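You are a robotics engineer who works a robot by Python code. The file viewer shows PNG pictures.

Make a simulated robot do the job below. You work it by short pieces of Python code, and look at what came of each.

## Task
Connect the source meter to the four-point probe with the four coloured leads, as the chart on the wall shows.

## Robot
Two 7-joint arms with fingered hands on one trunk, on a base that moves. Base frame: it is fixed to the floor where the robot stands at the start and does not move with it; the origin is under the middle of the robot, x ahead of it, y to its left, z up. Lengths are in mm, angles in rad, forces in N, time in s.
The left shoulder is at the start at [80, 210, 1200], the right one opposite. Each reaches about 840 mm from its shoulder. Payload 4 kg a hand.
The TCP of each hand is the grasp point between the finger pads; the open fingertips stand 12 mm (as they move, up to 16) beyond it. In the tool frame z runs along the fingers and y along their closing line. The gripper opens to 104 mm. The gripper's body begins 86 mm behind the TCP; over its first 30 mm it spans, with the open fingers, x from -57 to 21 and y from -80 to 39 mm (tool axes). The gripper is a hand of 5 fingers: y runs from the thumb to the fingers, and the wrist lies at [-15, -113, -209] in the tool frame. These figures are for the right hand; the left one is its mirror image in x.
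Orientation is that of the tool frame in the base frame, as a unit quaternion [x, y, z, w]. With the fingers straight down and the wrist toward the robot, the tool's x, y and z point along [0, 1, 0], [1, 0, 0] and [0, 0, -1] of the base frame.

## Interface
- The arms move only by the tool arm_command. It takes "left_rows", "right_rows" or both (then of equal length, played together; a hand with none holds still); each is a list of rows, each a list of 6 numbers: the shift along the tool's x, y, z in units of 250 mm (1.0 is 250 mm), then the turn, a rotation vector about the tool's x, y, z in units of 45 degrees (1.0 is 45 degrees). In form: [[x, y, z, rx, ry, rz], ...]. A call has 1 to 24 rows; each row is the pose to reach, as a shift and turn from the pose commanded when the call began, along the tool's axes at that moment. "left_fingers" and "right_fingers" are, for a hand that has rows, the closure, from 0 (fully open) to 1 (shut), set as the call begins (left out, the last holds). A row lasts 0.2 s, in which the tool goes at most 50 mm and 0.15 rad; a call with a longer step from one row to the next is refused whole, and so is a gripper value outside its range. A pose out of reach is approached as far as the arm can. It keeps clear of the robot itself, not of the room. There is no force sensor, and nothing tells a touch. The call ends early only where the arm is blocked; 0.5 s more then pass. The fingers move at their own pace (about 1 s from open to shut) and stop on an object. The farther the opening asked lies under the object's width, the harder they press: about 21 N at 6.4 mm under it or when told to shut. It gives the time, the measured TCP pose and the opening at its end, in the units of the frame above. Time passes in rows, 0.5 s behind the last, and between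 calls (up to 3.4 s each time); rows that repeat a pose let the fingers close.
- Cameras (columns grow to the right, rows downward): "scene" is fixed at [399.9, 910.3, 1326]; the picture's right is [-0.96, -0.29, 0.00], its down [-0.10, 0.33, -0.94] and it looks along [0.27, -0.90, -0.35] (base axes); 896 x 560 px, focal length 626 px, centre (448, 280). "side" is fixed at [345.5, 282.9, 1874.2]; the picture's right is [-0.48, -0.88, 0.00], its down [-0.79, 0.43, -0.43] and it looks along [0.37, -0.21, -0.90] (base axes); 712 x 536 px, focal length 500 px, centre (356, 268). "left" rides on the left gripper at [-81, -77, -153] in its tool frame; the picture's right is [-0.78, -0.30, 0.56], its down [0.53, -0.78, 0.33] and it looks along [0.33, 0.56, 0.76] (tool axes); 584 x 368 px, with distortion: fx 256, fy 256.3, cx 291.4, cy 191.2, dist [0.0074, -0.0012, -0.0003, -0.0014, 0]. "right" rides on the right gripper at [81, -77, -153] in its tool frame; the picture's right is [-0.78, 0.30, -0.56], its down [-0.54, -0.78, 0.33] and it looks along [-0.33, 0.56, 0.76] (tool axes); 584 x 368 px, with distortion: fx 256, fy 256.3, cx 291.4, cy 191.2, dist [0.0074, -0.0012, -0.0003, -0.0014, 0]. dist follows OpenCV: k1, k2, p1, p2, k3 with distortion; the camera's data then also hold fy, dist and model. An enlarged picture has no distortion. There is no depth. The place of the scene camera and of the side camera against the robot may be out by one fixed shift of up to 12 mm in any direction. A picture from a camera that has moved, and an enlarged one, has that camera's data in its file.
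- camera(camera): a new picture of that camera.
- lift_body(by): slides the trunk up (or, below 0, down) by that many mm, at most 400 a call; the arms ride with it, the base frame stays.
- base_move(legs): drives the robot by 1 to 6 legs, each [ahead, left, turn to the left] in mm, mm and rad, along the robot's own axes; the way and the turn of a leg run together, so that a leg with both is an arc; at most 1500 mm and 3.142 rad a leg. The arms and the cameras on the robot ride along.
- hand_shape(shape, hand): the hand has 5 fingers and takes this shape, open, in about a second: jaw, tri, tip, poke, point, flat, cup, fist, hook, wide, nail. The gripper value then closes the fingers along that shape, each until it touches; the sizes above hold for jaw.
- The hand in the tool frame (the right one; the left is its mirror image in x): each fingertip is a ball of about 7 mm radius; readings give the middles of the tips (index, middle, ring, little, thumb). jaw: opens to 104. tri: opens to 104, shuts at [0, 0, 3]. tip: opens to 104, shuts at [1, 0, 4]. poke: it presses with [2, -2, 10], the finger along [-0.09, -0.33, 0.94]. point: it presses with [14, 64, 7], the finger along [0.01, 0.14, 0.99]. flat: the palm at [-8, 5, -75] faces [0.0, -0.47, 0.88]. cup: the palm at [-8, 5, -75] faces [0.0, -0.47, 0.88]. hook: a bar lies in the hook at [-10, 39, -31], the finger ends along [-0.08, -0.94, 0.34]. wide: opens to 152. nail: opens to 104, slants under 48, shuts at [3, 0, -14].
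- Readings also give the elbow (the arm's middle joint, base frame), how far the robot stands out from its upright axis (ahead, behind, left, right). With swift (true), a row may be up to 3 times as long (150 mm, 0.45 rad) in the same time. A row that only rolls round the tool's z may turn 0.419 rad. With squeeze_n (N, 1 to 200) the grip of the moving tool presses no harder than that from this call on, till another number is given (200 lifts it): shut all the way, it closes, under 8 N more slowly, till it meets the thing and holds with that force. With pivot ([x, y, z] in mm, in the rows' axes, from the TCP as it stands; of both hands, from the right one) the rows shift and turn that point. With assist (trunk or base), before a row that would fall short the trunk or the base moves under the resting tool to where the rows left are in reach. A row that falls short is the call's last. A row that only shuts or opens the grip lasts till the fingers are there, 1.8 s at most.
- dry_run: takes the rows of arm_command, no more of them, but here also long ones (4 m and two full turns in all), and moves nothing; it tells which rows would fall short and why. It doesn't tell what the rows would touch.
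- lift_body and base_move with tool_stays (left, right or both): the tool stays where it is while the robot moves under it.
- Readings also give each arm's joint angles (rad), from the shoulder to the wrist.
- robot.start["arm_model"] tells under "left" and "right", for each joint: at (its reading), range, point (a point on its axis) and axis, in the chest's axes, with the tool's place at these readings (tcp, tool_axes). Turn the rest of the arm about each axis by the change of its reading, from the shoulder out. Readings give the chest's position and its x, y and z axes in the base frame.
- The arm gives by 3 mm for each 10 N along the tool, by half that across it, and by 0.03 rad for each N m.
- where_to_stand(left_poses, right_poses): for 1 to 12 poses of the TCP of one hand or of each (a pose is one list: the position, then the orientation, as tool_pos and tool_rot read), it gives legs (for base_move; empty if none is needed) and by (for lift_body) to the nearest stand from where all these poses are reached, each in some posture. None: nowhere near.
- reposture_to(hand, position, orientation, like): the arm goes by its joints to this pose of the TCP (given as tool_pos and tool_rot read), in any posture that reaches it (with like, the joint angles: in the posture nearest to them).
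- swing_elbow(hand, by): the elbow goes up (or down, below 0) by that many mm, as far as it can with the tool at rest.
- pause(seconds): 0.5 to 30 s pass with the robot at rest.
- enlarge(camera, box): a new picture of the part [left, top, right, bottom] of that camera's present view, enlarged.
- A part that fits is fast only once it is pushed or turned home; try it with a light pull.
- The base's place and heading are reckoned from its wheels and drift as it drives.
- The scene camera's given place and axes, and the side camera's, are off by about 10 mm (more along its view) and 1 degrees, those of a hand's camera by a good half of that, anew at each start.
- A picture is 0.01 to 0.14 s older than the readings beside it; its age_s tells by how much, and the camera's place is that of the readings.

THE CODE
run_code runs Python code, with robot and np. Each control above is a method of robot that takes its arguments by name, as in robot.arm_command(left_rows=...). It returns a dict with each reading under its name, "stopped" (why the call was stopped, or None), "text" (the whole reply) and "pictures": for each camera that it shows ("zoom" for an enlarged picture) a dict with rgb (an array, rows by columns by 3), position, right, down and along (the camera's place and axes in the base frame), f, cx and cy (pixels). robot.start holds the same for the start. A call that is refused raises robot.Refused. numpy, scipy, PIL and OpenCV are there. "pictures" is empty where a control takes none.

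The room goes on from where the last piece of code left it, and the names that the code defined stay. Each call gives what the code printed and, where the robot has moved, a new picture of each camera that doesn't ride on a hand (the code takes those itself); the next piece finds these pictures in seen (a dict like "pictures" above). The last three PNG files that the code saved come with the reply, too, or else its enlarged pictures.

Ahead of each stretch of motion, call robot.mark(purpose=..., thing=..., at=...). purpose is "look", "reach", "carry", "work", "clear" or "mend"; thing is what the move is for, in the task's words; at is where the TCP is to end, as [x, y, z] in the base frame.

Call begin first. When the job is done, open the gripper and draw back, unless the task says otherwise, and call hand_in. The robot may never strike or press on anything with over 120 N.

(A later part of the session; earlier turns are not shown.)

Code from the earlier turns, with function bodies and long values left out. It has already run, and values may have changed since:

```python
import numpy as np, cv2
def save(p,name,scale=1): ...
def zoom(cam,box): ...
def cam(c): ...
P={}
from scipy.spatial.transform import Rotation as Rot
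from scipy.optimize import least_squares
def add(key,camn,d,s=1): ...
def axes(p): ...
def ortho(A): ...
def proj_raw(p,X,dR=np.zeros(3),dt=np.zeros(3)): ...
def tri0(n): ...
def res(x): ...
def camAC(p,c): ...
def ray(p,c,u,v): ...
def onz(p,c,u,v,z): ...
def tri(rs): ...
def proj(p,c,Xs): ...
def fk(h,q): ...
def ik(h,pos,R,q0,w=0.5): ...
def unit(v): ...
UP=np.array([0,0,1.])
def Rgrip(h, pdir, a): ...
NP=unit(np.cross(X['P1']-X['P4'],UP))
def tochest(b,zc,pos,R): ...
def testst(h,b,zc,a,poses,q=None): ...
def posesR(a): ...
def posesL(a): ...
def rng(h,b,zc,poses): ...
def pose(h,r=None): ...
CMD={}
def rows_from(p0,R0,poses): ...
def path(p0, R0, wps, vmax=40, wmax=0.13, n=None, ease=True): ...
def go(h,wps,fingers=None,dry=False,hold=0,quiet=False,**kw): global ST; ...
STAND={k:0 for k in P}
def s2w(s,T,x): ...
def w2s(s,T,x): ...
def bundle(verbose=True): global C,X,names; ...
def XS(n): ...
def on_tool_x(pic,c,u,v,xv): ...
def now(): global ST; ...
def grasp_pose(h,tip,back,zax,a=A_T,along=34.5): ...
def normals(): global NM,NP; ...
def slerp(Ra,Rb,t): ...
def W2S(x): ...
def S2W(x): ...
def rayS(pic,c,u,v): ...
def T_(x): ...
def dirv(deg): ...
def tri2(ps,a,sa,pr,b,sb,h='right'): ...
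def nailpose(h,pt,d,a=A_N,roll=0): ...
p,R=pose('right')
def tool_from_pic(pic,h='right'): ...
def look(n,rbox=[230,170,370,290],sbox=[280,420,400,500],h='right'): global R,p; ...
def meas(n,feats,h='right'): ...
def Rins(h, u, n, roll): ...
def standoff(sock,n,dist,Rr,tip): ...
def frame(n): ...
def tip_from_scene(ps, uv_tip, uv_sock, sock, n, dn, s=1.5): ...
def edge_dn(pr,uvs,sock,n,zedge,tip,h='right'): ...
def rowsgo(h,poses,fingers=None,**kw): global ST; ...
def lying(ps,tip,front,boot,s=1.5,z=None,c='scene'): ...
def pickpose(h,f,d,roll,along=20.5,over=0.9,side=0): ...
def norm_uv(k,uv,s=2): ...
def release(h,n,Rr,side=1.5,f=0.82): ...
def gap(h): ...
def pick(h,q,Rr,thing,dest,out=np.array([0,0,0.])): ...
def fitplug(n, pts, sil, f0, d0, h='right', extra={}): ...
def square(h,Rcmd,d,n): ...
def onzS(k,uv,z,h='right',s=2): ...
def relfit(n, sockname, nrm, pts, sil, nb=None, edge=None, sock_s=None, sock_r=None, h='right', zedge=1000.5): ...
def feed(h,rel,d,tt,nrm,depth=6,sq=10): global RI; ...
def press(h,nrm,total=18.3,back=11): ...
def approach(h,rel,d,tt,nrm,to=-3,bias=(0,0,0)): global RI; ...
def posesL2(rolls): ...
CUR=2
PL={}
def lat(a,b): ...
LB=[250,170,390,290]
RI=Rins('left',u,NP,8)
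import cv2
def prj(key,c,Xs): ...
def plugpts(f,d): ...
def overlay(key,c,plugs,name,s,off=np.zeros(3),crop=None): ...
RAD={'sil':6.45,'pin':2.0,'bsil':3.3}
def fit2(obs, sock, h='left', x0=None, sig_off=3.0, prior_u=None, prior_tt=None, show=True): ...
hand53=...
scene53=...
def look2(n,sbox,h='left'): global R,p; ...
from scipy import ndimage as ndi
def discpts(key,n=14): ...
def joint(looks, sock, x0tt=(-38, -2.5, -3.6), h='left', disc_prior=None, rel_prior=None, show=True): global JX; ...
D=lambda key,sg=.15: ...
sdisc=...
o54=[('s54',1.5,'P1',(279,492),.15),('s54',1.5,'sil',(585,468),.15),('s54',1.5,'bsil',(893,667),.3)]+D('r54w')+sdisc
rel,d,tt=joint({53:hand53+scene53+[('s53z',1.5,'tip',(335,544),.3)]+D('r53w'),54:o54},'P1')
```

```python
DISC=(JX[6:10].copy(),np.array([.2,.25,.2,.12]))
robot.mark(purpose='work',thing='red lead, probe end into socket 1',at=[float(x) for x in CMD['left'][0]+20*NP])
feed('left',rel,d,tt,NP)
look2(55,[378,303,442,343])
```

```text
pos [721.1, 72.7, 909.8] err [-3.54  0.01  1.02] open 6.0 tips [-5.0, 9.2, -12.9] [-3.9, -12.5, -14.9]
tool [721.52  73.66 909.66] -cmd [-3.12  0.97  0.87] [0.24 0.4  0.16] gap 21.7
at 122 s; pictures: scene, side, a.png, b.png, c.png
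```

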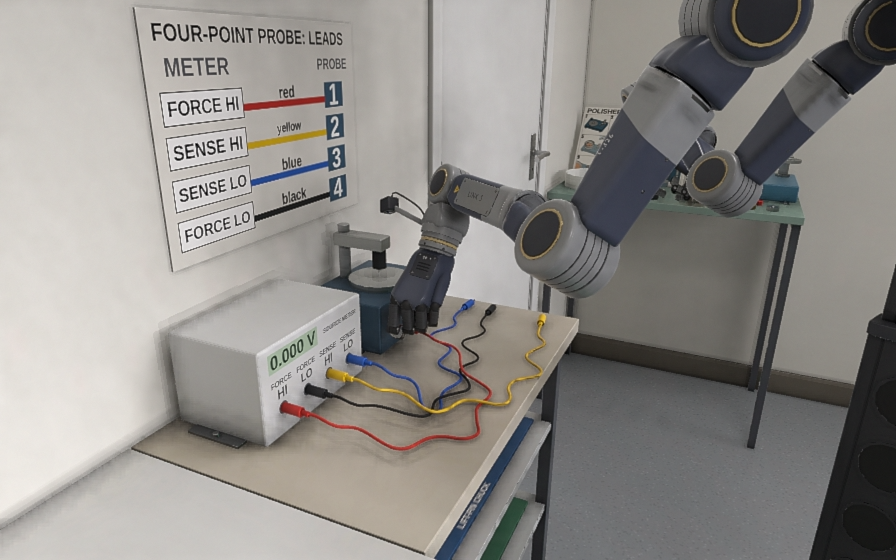

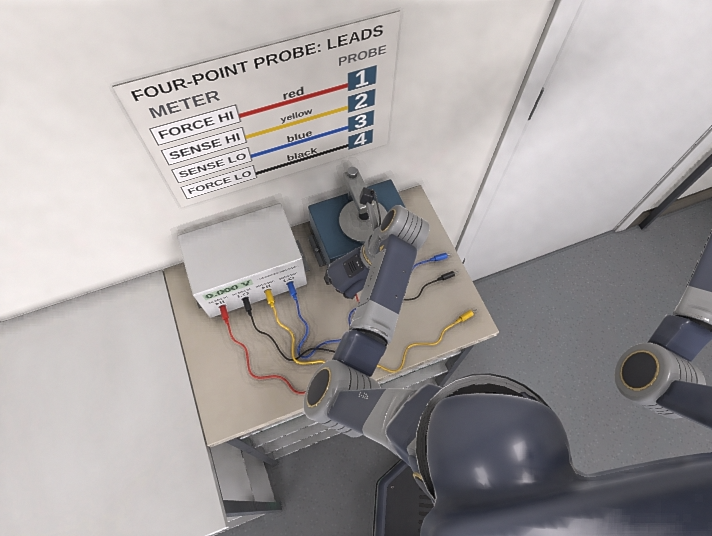

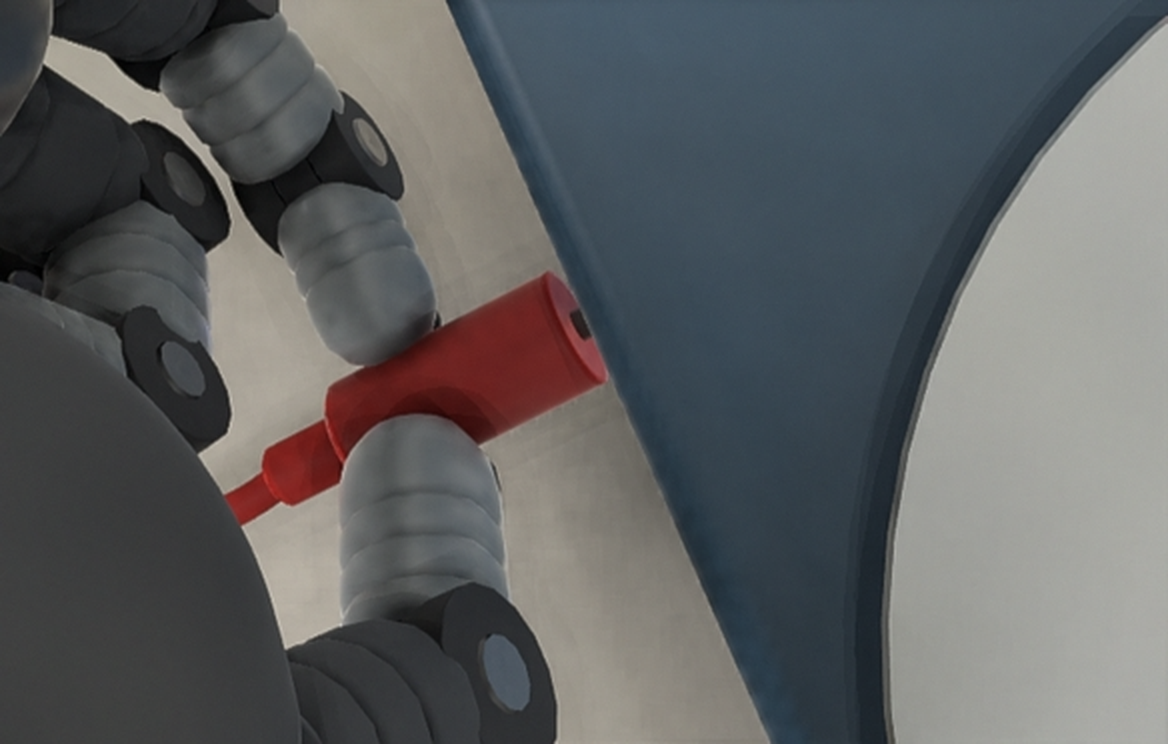

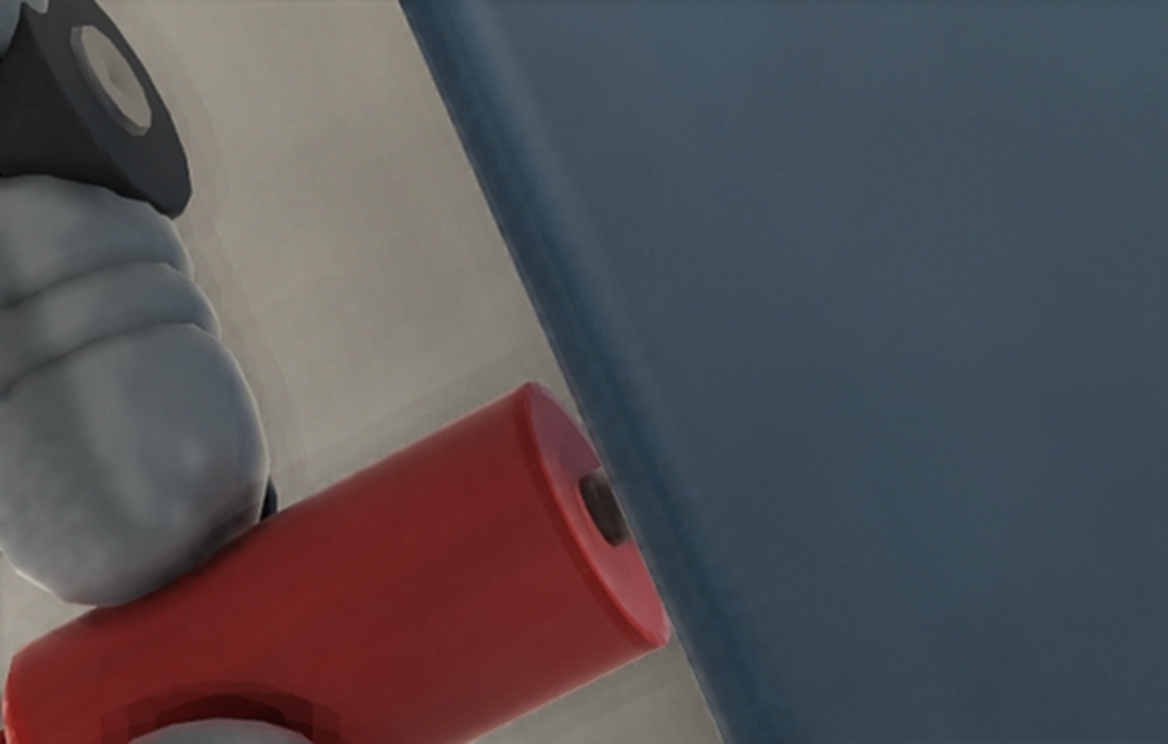

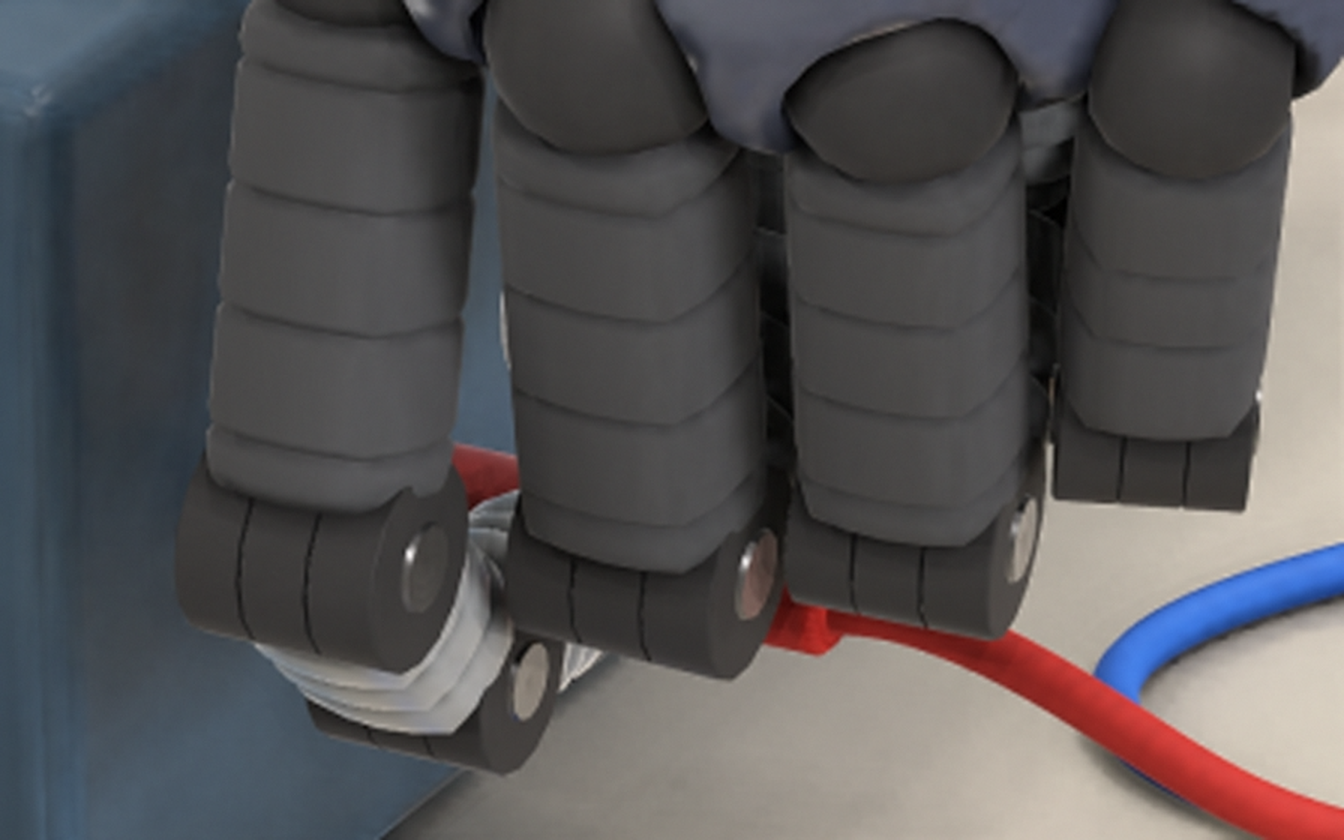

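```python
press('left',NP,total=17.5,back=10.8)
look2(56,[378,303,442,343])
print(prj('s56','scene',[XS('P1')-k*NP-[0,0,3.3] for k in (37.3,38.4,46.7)])*1.5)
```

```text
pos [731.0, 73.4, 908.5] err [-0.29  1.56 -0.28] open 4.6 tips [-3.4, 8.3, -13.1] [-4.8, -13.8, -14.0]
tool [732.05  73.32 909.86] -cmd [0.76 1.48 1.08] [ 0.22 -0.   -0.05] gap 22.1
[[715.12 620.33]
 [728.16 623.03]
 [826.94 643.47]]
at 125 s; pictures: scene, side, a.png, b.png, c.png
```

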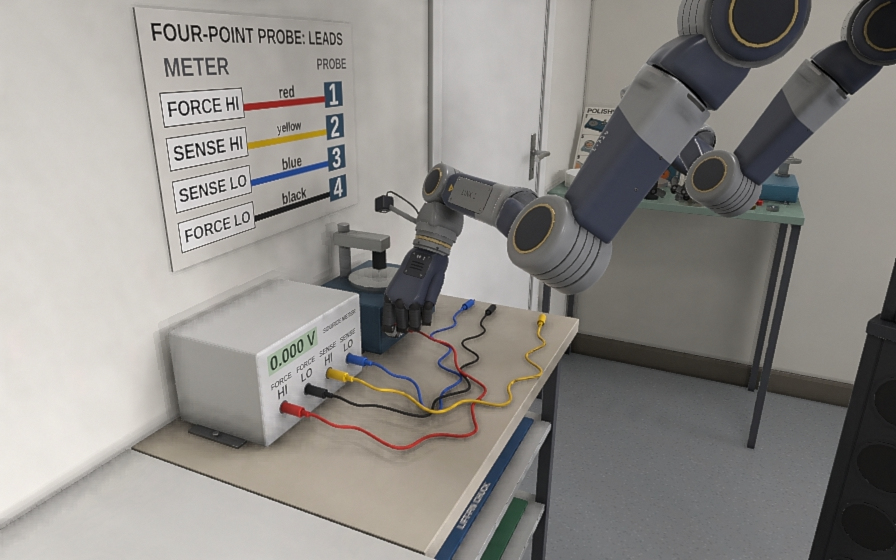

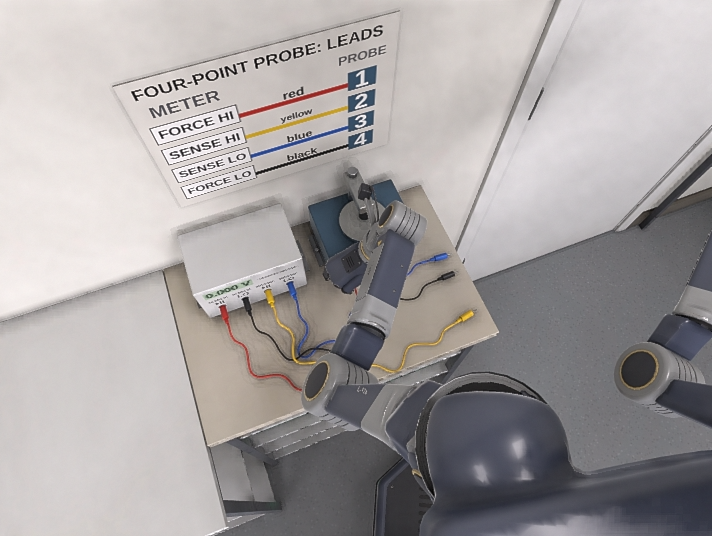

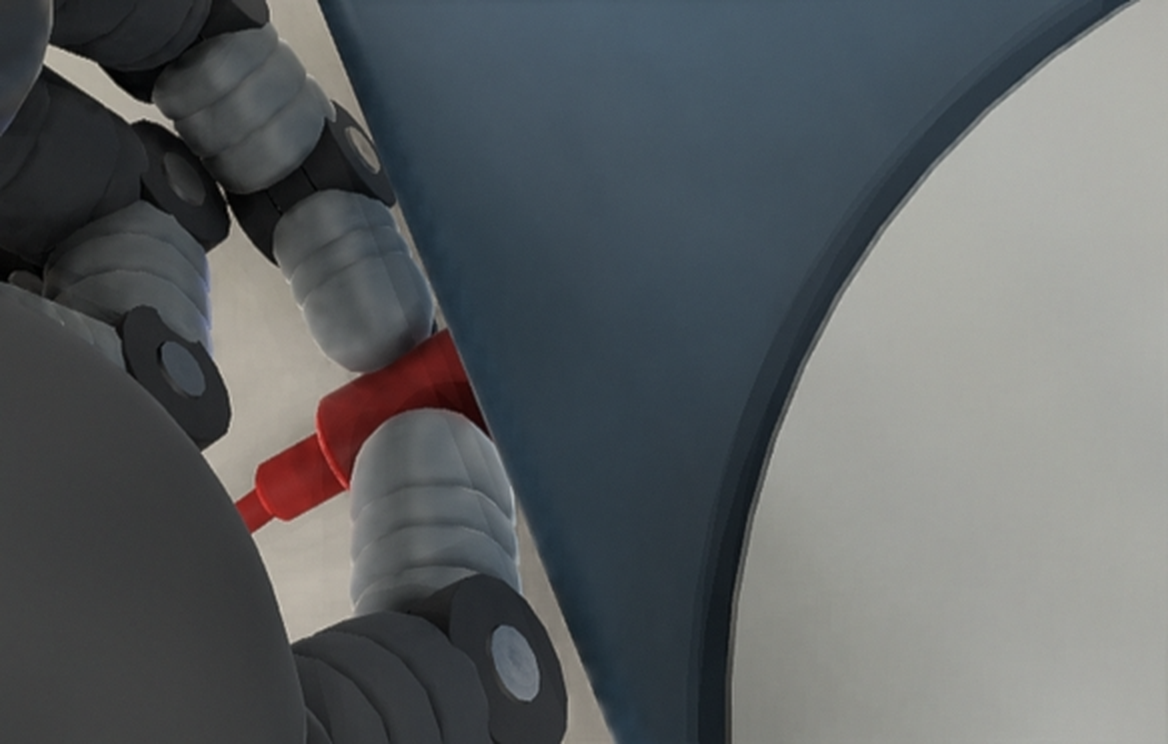

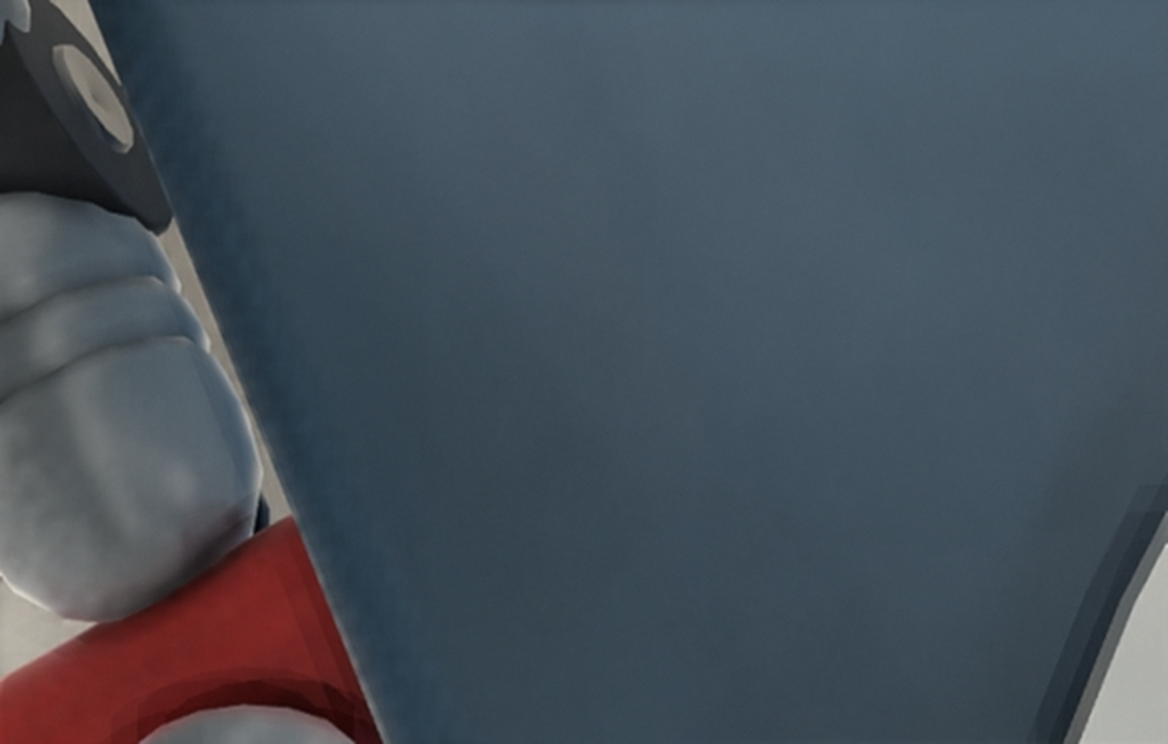

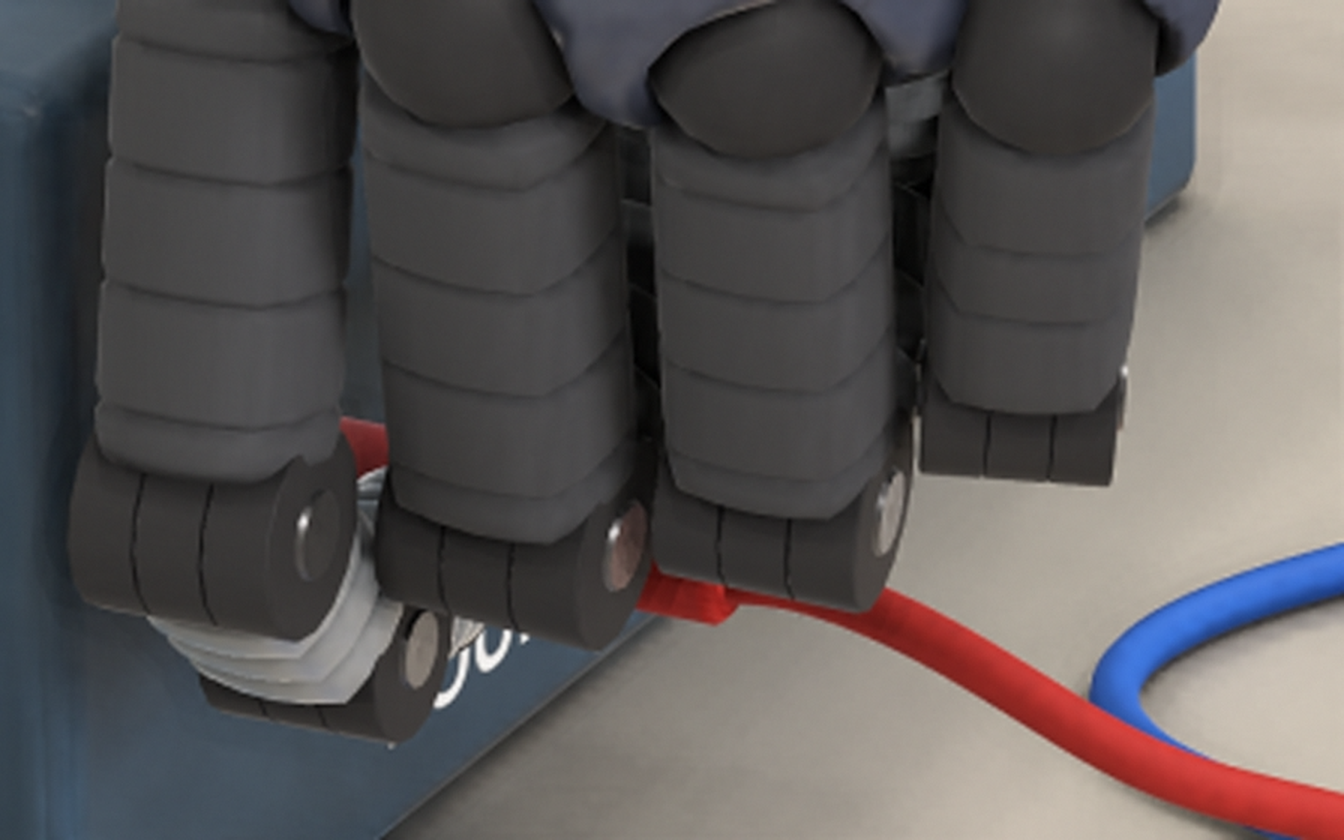

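```python
P['s57']=zoom('scene',[455,285,560,340]);STAND['s57']=CUR;save(P['s57'],'a.png',1.5)
P['d57']=zoom('side',[415,240,495,330]);STAND['d57']=CUR;save(P['d57'],'b.png',1.5)
for c in 'YBK':
    f,d=PL[c];print(c,np.round(prj('s57','scene',[f+13.6*d,f,f-38.4*d])*1.5).tolist(),np.round(prj('d57','side',[f+13.6*d,f,f-38.4*d])*1.5).tolist())
```

```text
Y [[1141.0, 435.0], [1127.0, 472.0], [1084.0, 579.0]] [[734.0, 623.0], [687.0, 650.0], [551.0, 725.0]]
B [[257.0, 253.0], [216.0, 283.0], [95.0, 369.0]] [[512.0, 122.0], [461.0, 136.0], [316.0, 176.0]]
K [[524.0, 313.0], [493.0, 345.0], [402.0, 440.0]] [[574.0, 278.0], [525.0, 297.0], [384.0, 352.0]]
at 125 s; pictures: a.png, b.png
```

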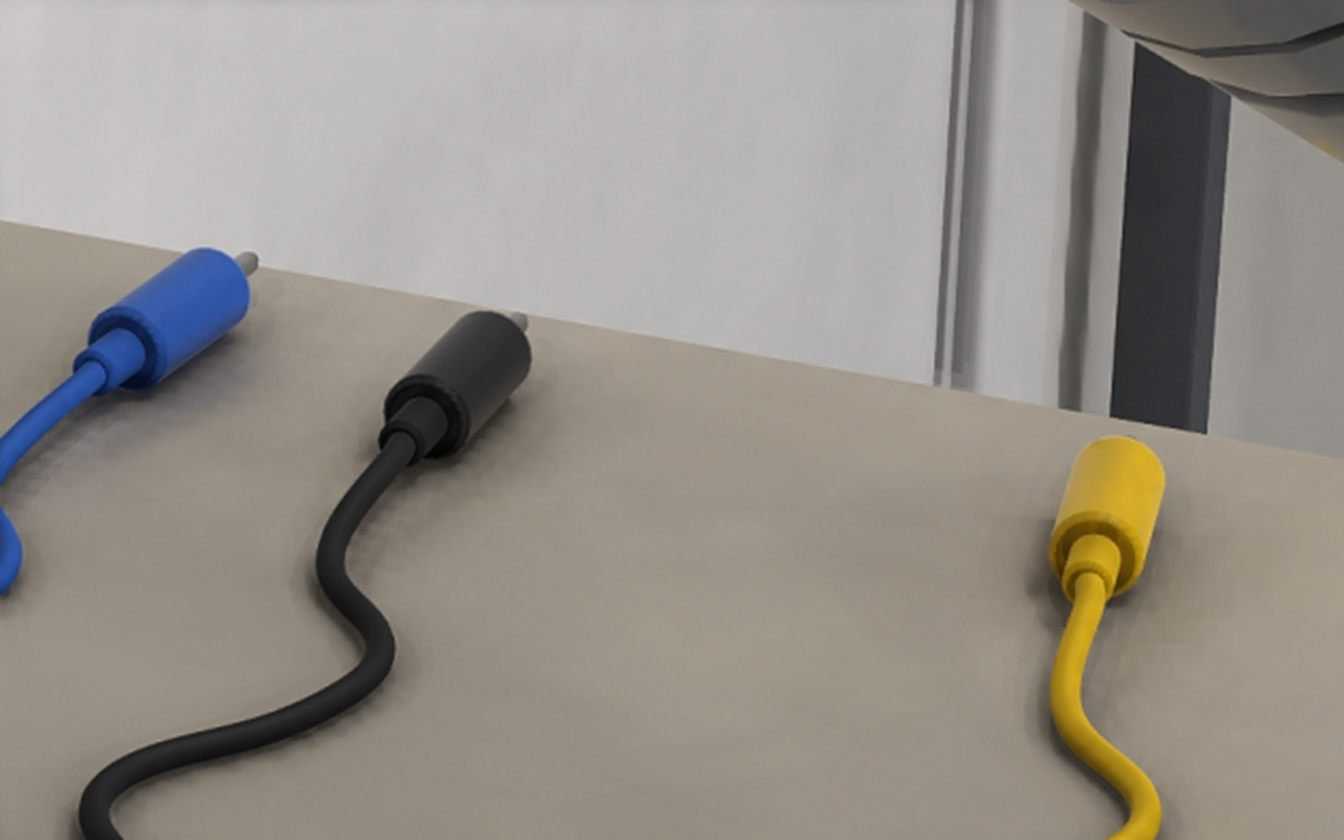

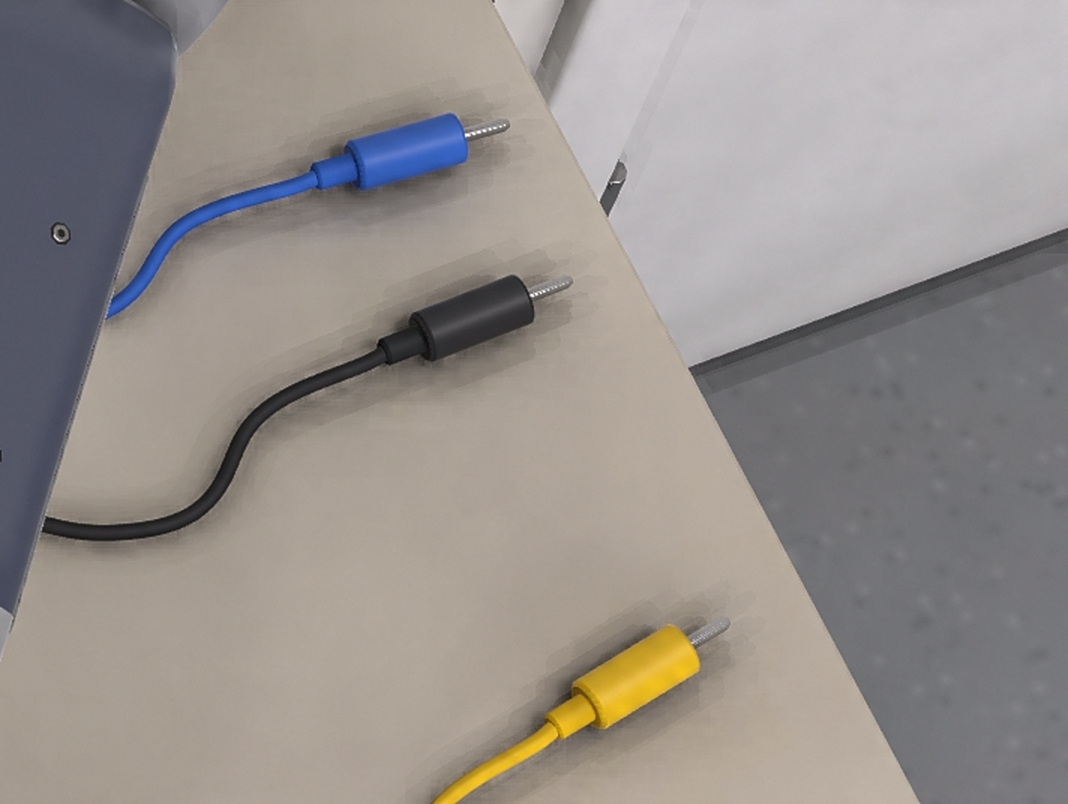

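```python
qY,RY_=pickpose('left',*PL['Y'],3,along=21.5);qY=qY+[1.2,0,0]
robot.mark(purpose='clear',thing='red lead, probe end',at=[float(x) for x in CMD['left'][0]-16*NP+[0,0,29]])
release('left',NP,RI)
robot.mark(purpose='reach',thing='yellow lead, probe end',at=[float(x) for x in qY])
c0,R0=CMD['left']
wps=[(np.array([685,60,950.]),slerp(R0,RY_,.15)),(np.array([600,-30,945.]),slerp(R0,RY_,.6)),(qY+[8,8,36],slerp(R0,RY_,.94)),(qY+[0,0,19],RY_)]
print(go('left',wps,dry=True,vmax=32))
go('left',wps,fingers=0.78,vmax=32)
look(58,LB,[500,290,580,340],h='left')
P['s58p']=zoom('scene',[378,303,442,343]);save(P['s58p'],'c.png',1.5)
```

```text
pos [713.4, 73.6, 937.9] err [-1.86  1.2  -0.09] open 19.5 tips [-2.6, 16.9, -14.2] [-3.0, -17.8, -14.6]
every row is in reach
left fingertips at the last pose, as now bent (base frame): [[556.0, -99.0, 906.0], [536.0, -83.0, 940.0], [534.0, -66.0, 947.0], [534.0, -53.0, 952.0], [521.0, -99.0, 909.0]]
rows 12 pos [536.3 -98.4 893.3] err [-3.68 -0.27 -0.18] rot err deg [ 0.04  0.12 -0.09] open 23.0 tips [-3.4, 19.3, -13.7] [-2.7, -18.7, -15.7] q [1.005, 0.59, -2.066, 1.742, -0.094, -1.426, 1.787] elbow [468.0, 240.2, 1125.0] chest z 1368.1
tool [538.46 -99.13 894.92] -cmd [-1.52 -1.    1.44] [-0.02 -0.05 -0.14]
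at 129 s; pictures: scene, side, a.png, b.png, c.png
```

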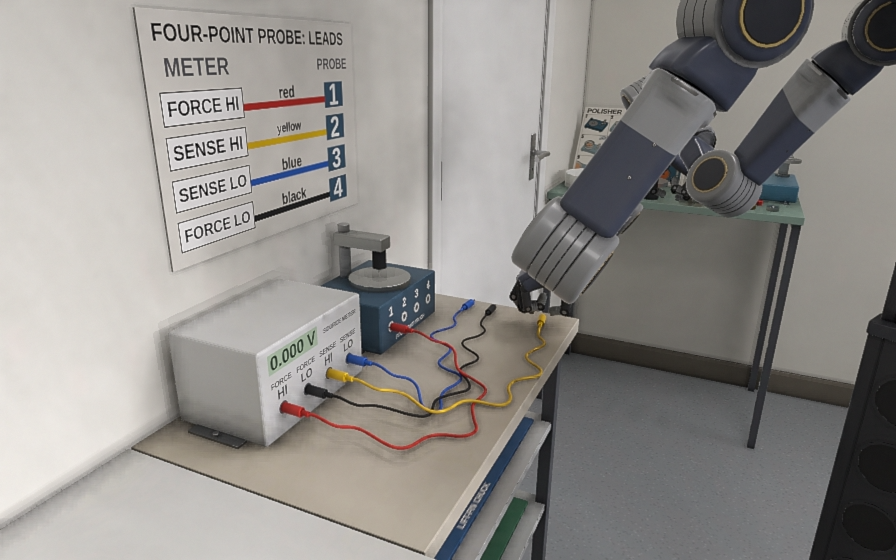

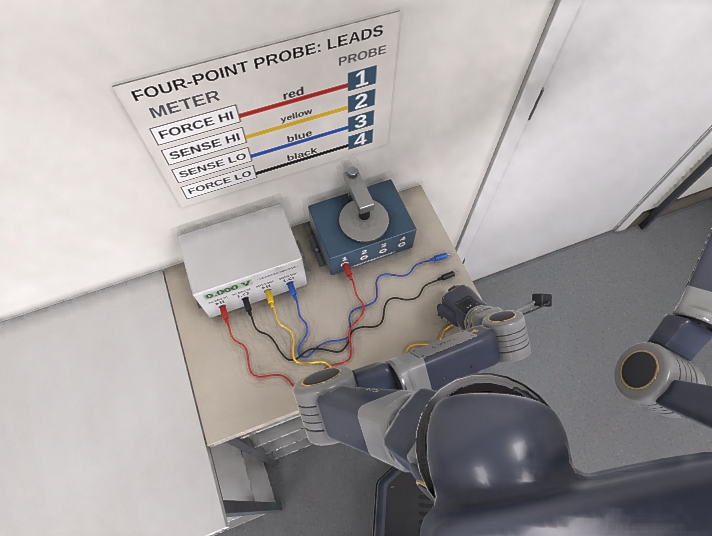

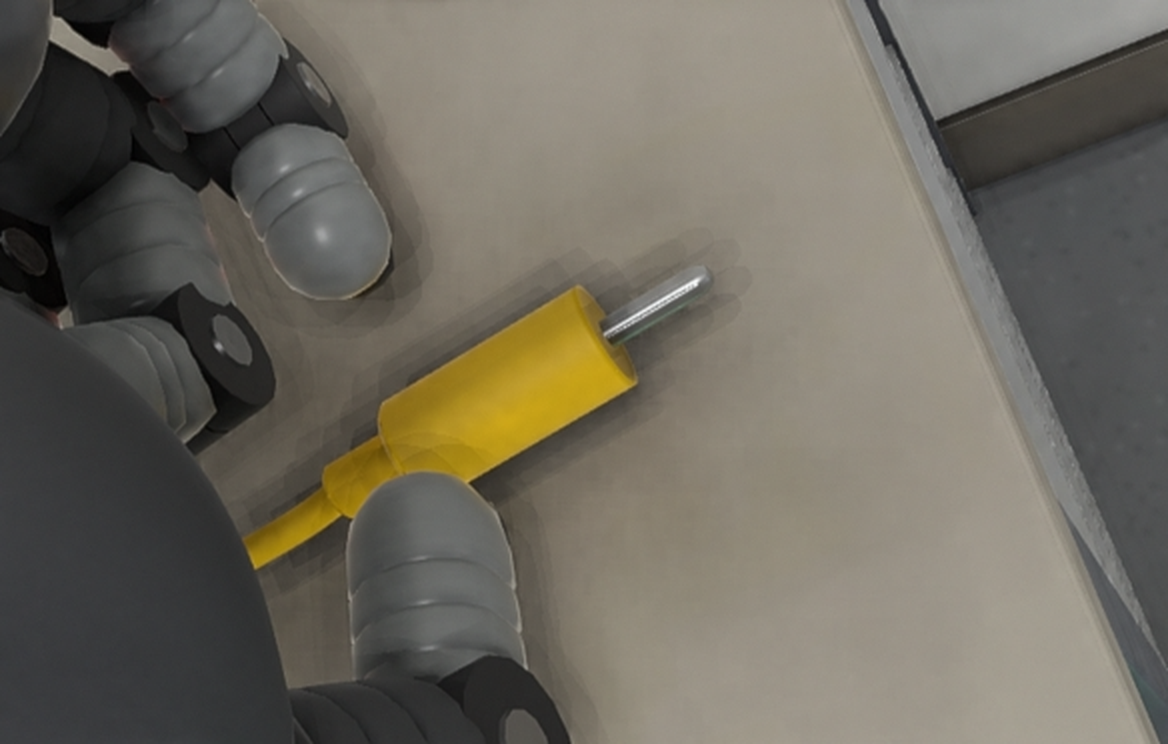

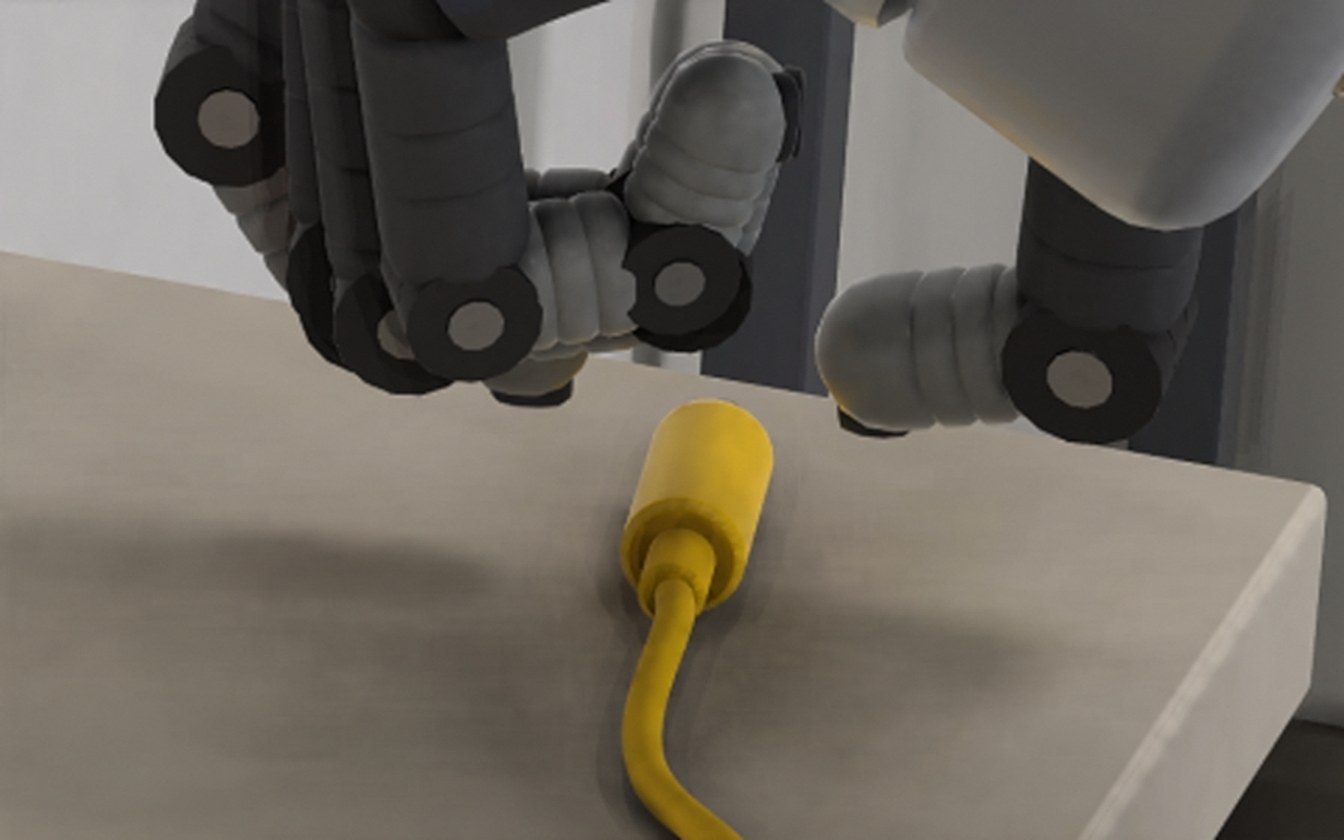

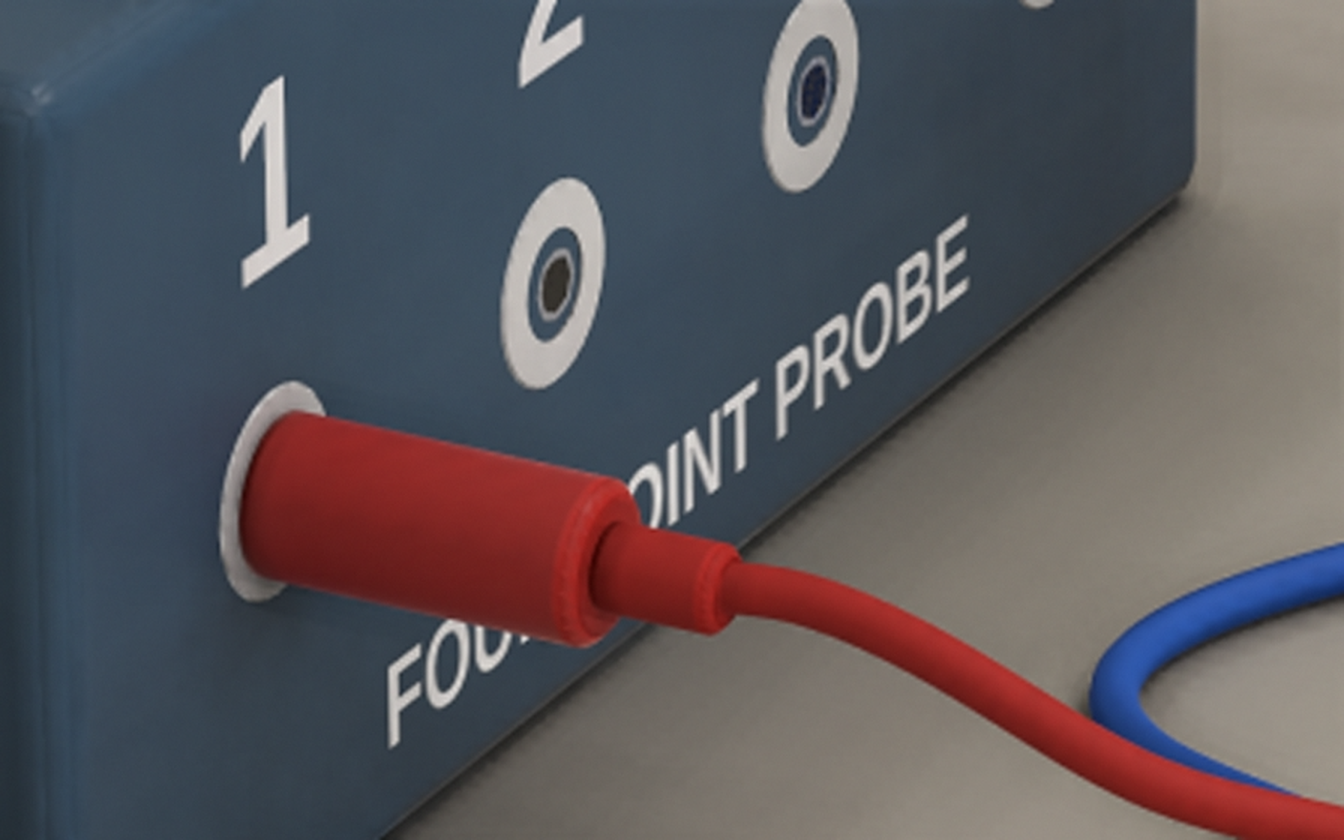

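```python
qY=qY+[0.6,0,0]
ok=pick('left',qY,RY_,'yellow lead, probe end',XS('P2')-40*NP)
look2(59,[505,285,569,330])
```

```text
pos [539.8, -99.0, 874.6] err [-0.78 -0.87  0.12] open 6.7 tips [-2.9, 8.7, -12.9] [-2.4, -12.9, -14.7]
gap 22.1
tool [539.27 -99.02 900.09] -cmd [-1.31 -0.89  0.61] [-0.11  0.06 -0.07] gap 22.1
at 133 s; pictures: scene, side, a.png, b.png, c.png
```

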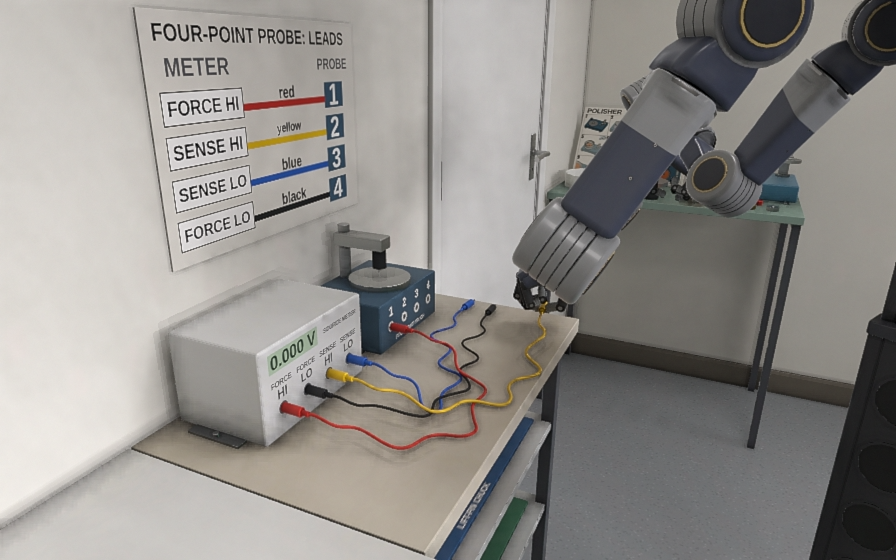

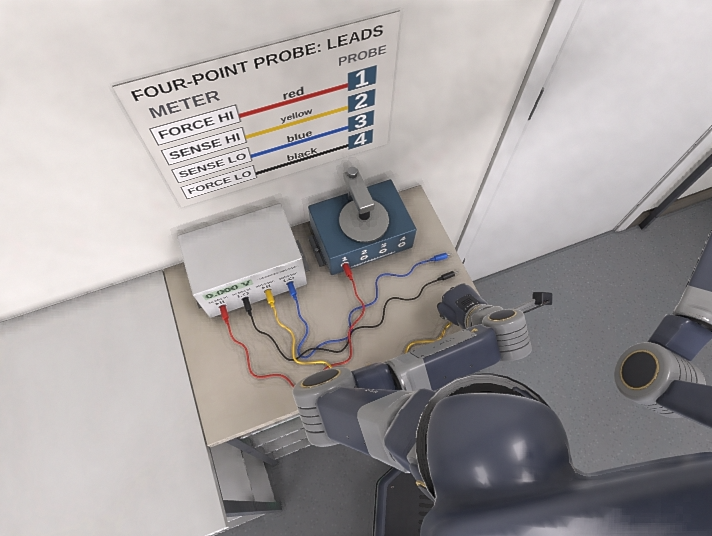

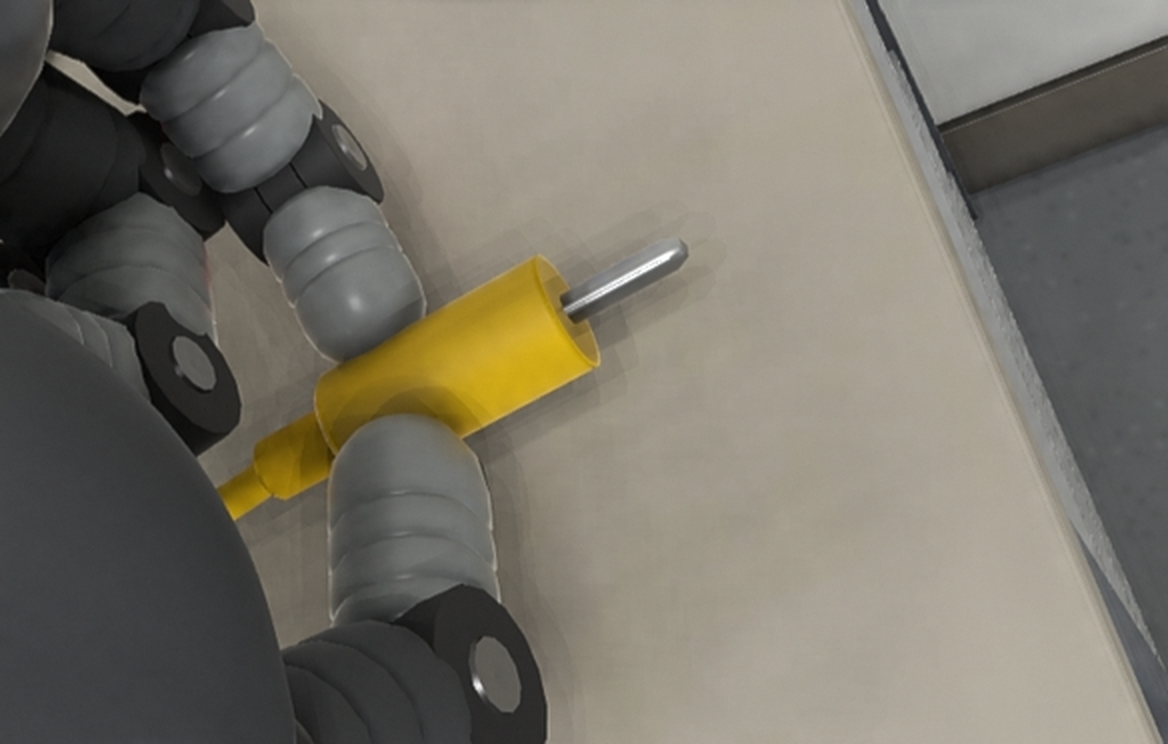

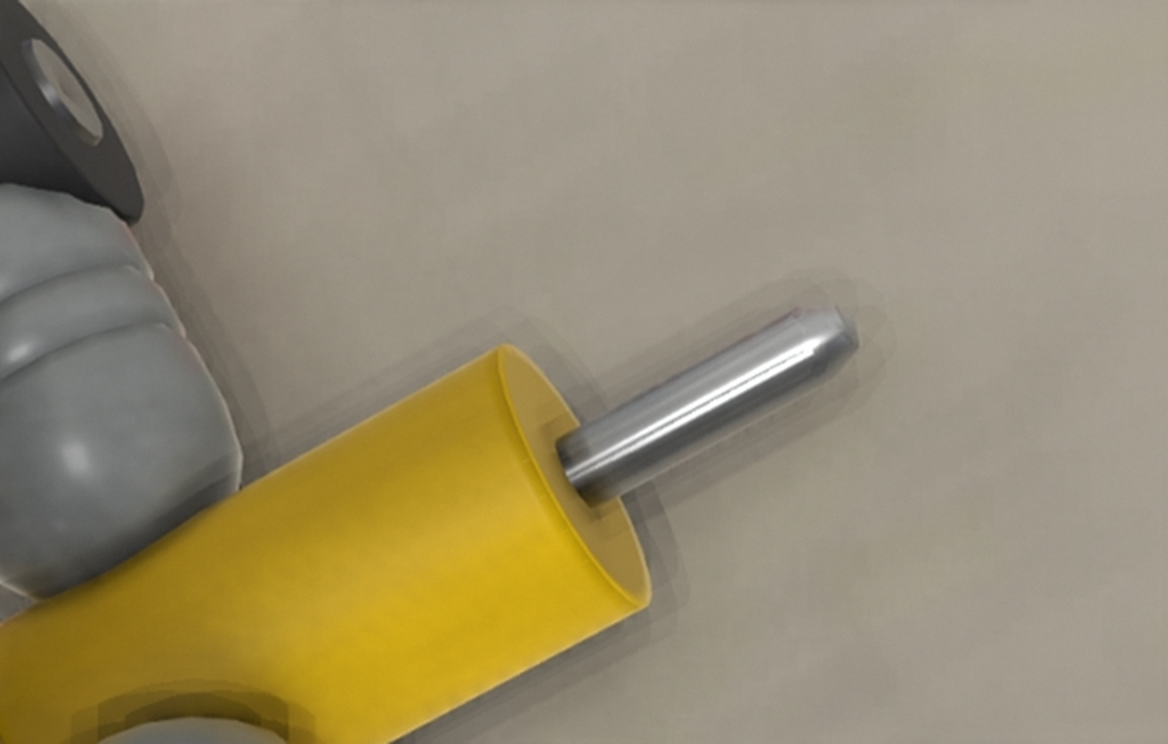

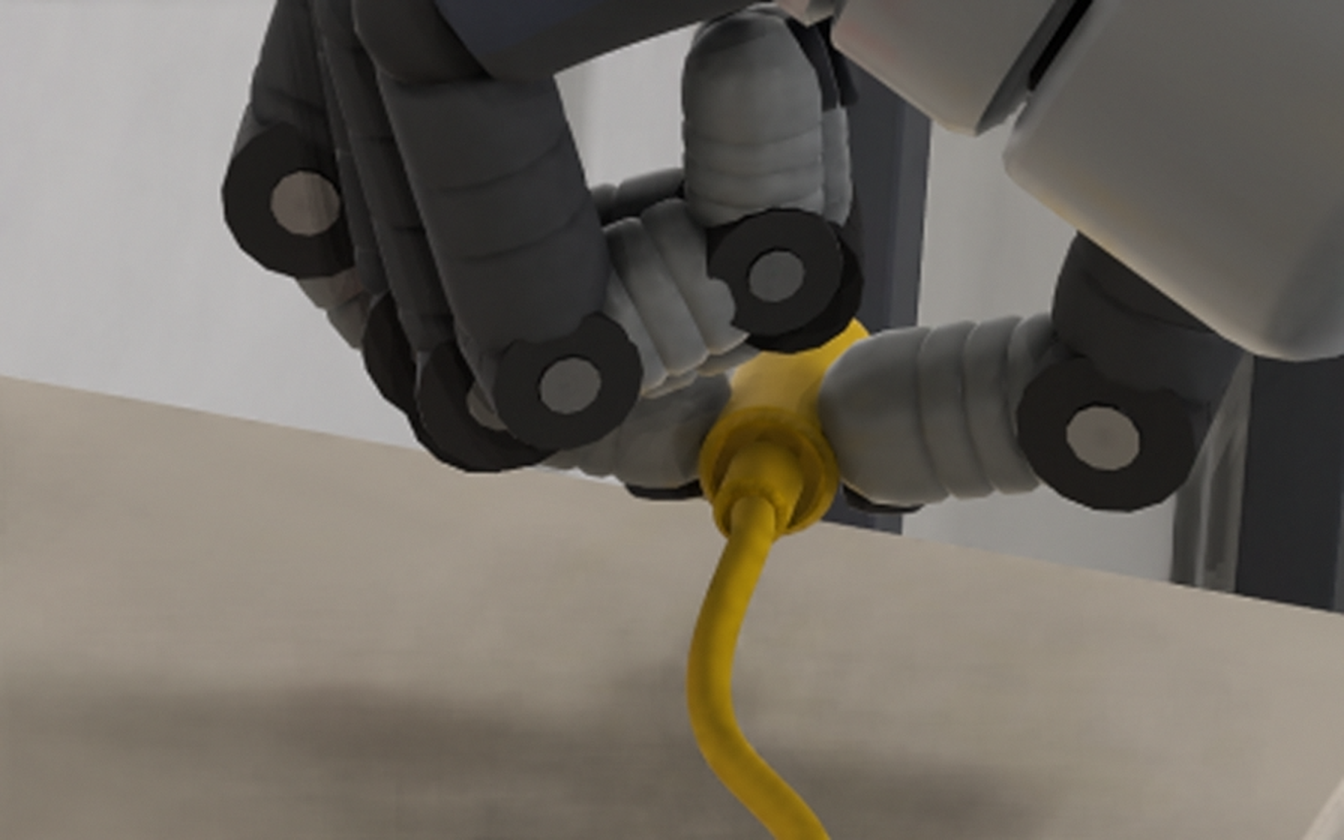

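```python
def inhand(obs,n,h='left',z0=-2.5):
    AX={'tip':13.6,'front':0,'rear':-28,'boot':-38.4};p_,R_=tool_from_pic(P['r%s'%n],h)
    rays=[[R_.T@(a-p_),R_.T@v] for a,v in [rayS(P[k],h,uv[0]/s,uv[1]/s) for k,s,_,uv,_ in obs]]
    def res(x):
        d=unit([-1,x[3],x[4]]);f=x[:3]-13.6*d;o=[]
        for (k,s,kind,uv,sg),(a,v) in zip(obs,rays):
            if kind in AX:
                q=f+AX[kind]*d;e=(q-a)-v*((q-a)@v);o+=list((e-0.5*d*(e@d))/sg)
            elif kind in RAD: o.append((abs((a-f)@unit(np.cross(v,d)))-RAD[kind])/sg)
            elif kind=='rim':
                q=a+v*((f-a)@d)/(v@d)-f;n_=unit(np.cross(np.cross(d,q),v));o.append((q-unit(q)*6.2)@n_/sg)
        return np.r_[o,((x[:3]-33*d)[2]+6.5)/.6]
    s=least_squares(res,[-37,-2,-2,0,.13]);u=unit([-1,s.x[3],s.x[4]]);print('rms %.2f'%np.sqrt(np.mean(s.fun**2)),'tool tip',s.x[:3],'u',u.round(3).tolist());return s.x[:3],u
h59=[('r59z',2,'tip',(847,327),.15),('r59z',2,'front',(577,473),.15),('r59',2,'boot',(266,471),.3),('r59z',2,'sil',(350,430),.08),('r59z',2,'sil',(470,362),.08),('r59z',2,'sil',(420,727),.08),('r59z',2,'sil',(600,632),.08),
 ('r59z',2,'rim',(506,345),.1),('r59z',2,'rim',(648,600),.1),('r59z',2,'rim',(555,392),.08),('r59z',2,'rim',(638,537),.08),('r59z',2,'rim',(513,405),.1),('r59z',2,'rim',(592,555),.1)]
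tt,u=inhand(h59,59)
inhand([o for o in hand53 if o[2][0]!='P'],53)
print([j['range'] for j in robot.start['arm_model']['left']['joints']] if 'joints' in robot.start['arm_model']['left'] else robot.start['arm_model']['left'].keys())
c0,R0=CMD['left']
for sk in ['P2','P3','P4']:
  for roll in (-4,-8,-11):
    Rr=Rins('left',u,NP,roll);a=standoff(XS(sk),NP,33,Rr,tt);b=standoff(XS(sk),NP,-23,Rr,tt)
    ps=[(c0+(a-c0)*t+[0,0,25*np.sin(np.pi*t)],slerp(R0,Rr,t)) for t in np.linspace(.1,1,10)]+[(b,Rr)]
    print(sk,roll,robot.dry_run(left_rows=rows_from(c0,R0,ps))['text'].split('\n')[0][:200])
```

```text
rms 1.05 tool tip [-37.77  -0.22  -4.15] u [-0.993, 0.004, 0.116]
rms 0.82 tool tip [-37.71  -2.21  -2.93] u [-0.99, -0.016, 0.137]
dict_keys(['at', 'range', 'point', 'axis', 'slides', 'tcp', 'tool_axes'])
P2 -4 every row is in reach
P2 -8 every row is in reach
P2 -11 every row is in reach
P3 -4 every row is in reach
P3 -8 every row is in reach
P3 -11 every row is in reach
P4 -4 every row is in reach
P4 -8 every row is in reach
P4 -11 every row is in reach
at 133 s; pictures: scene, side
```

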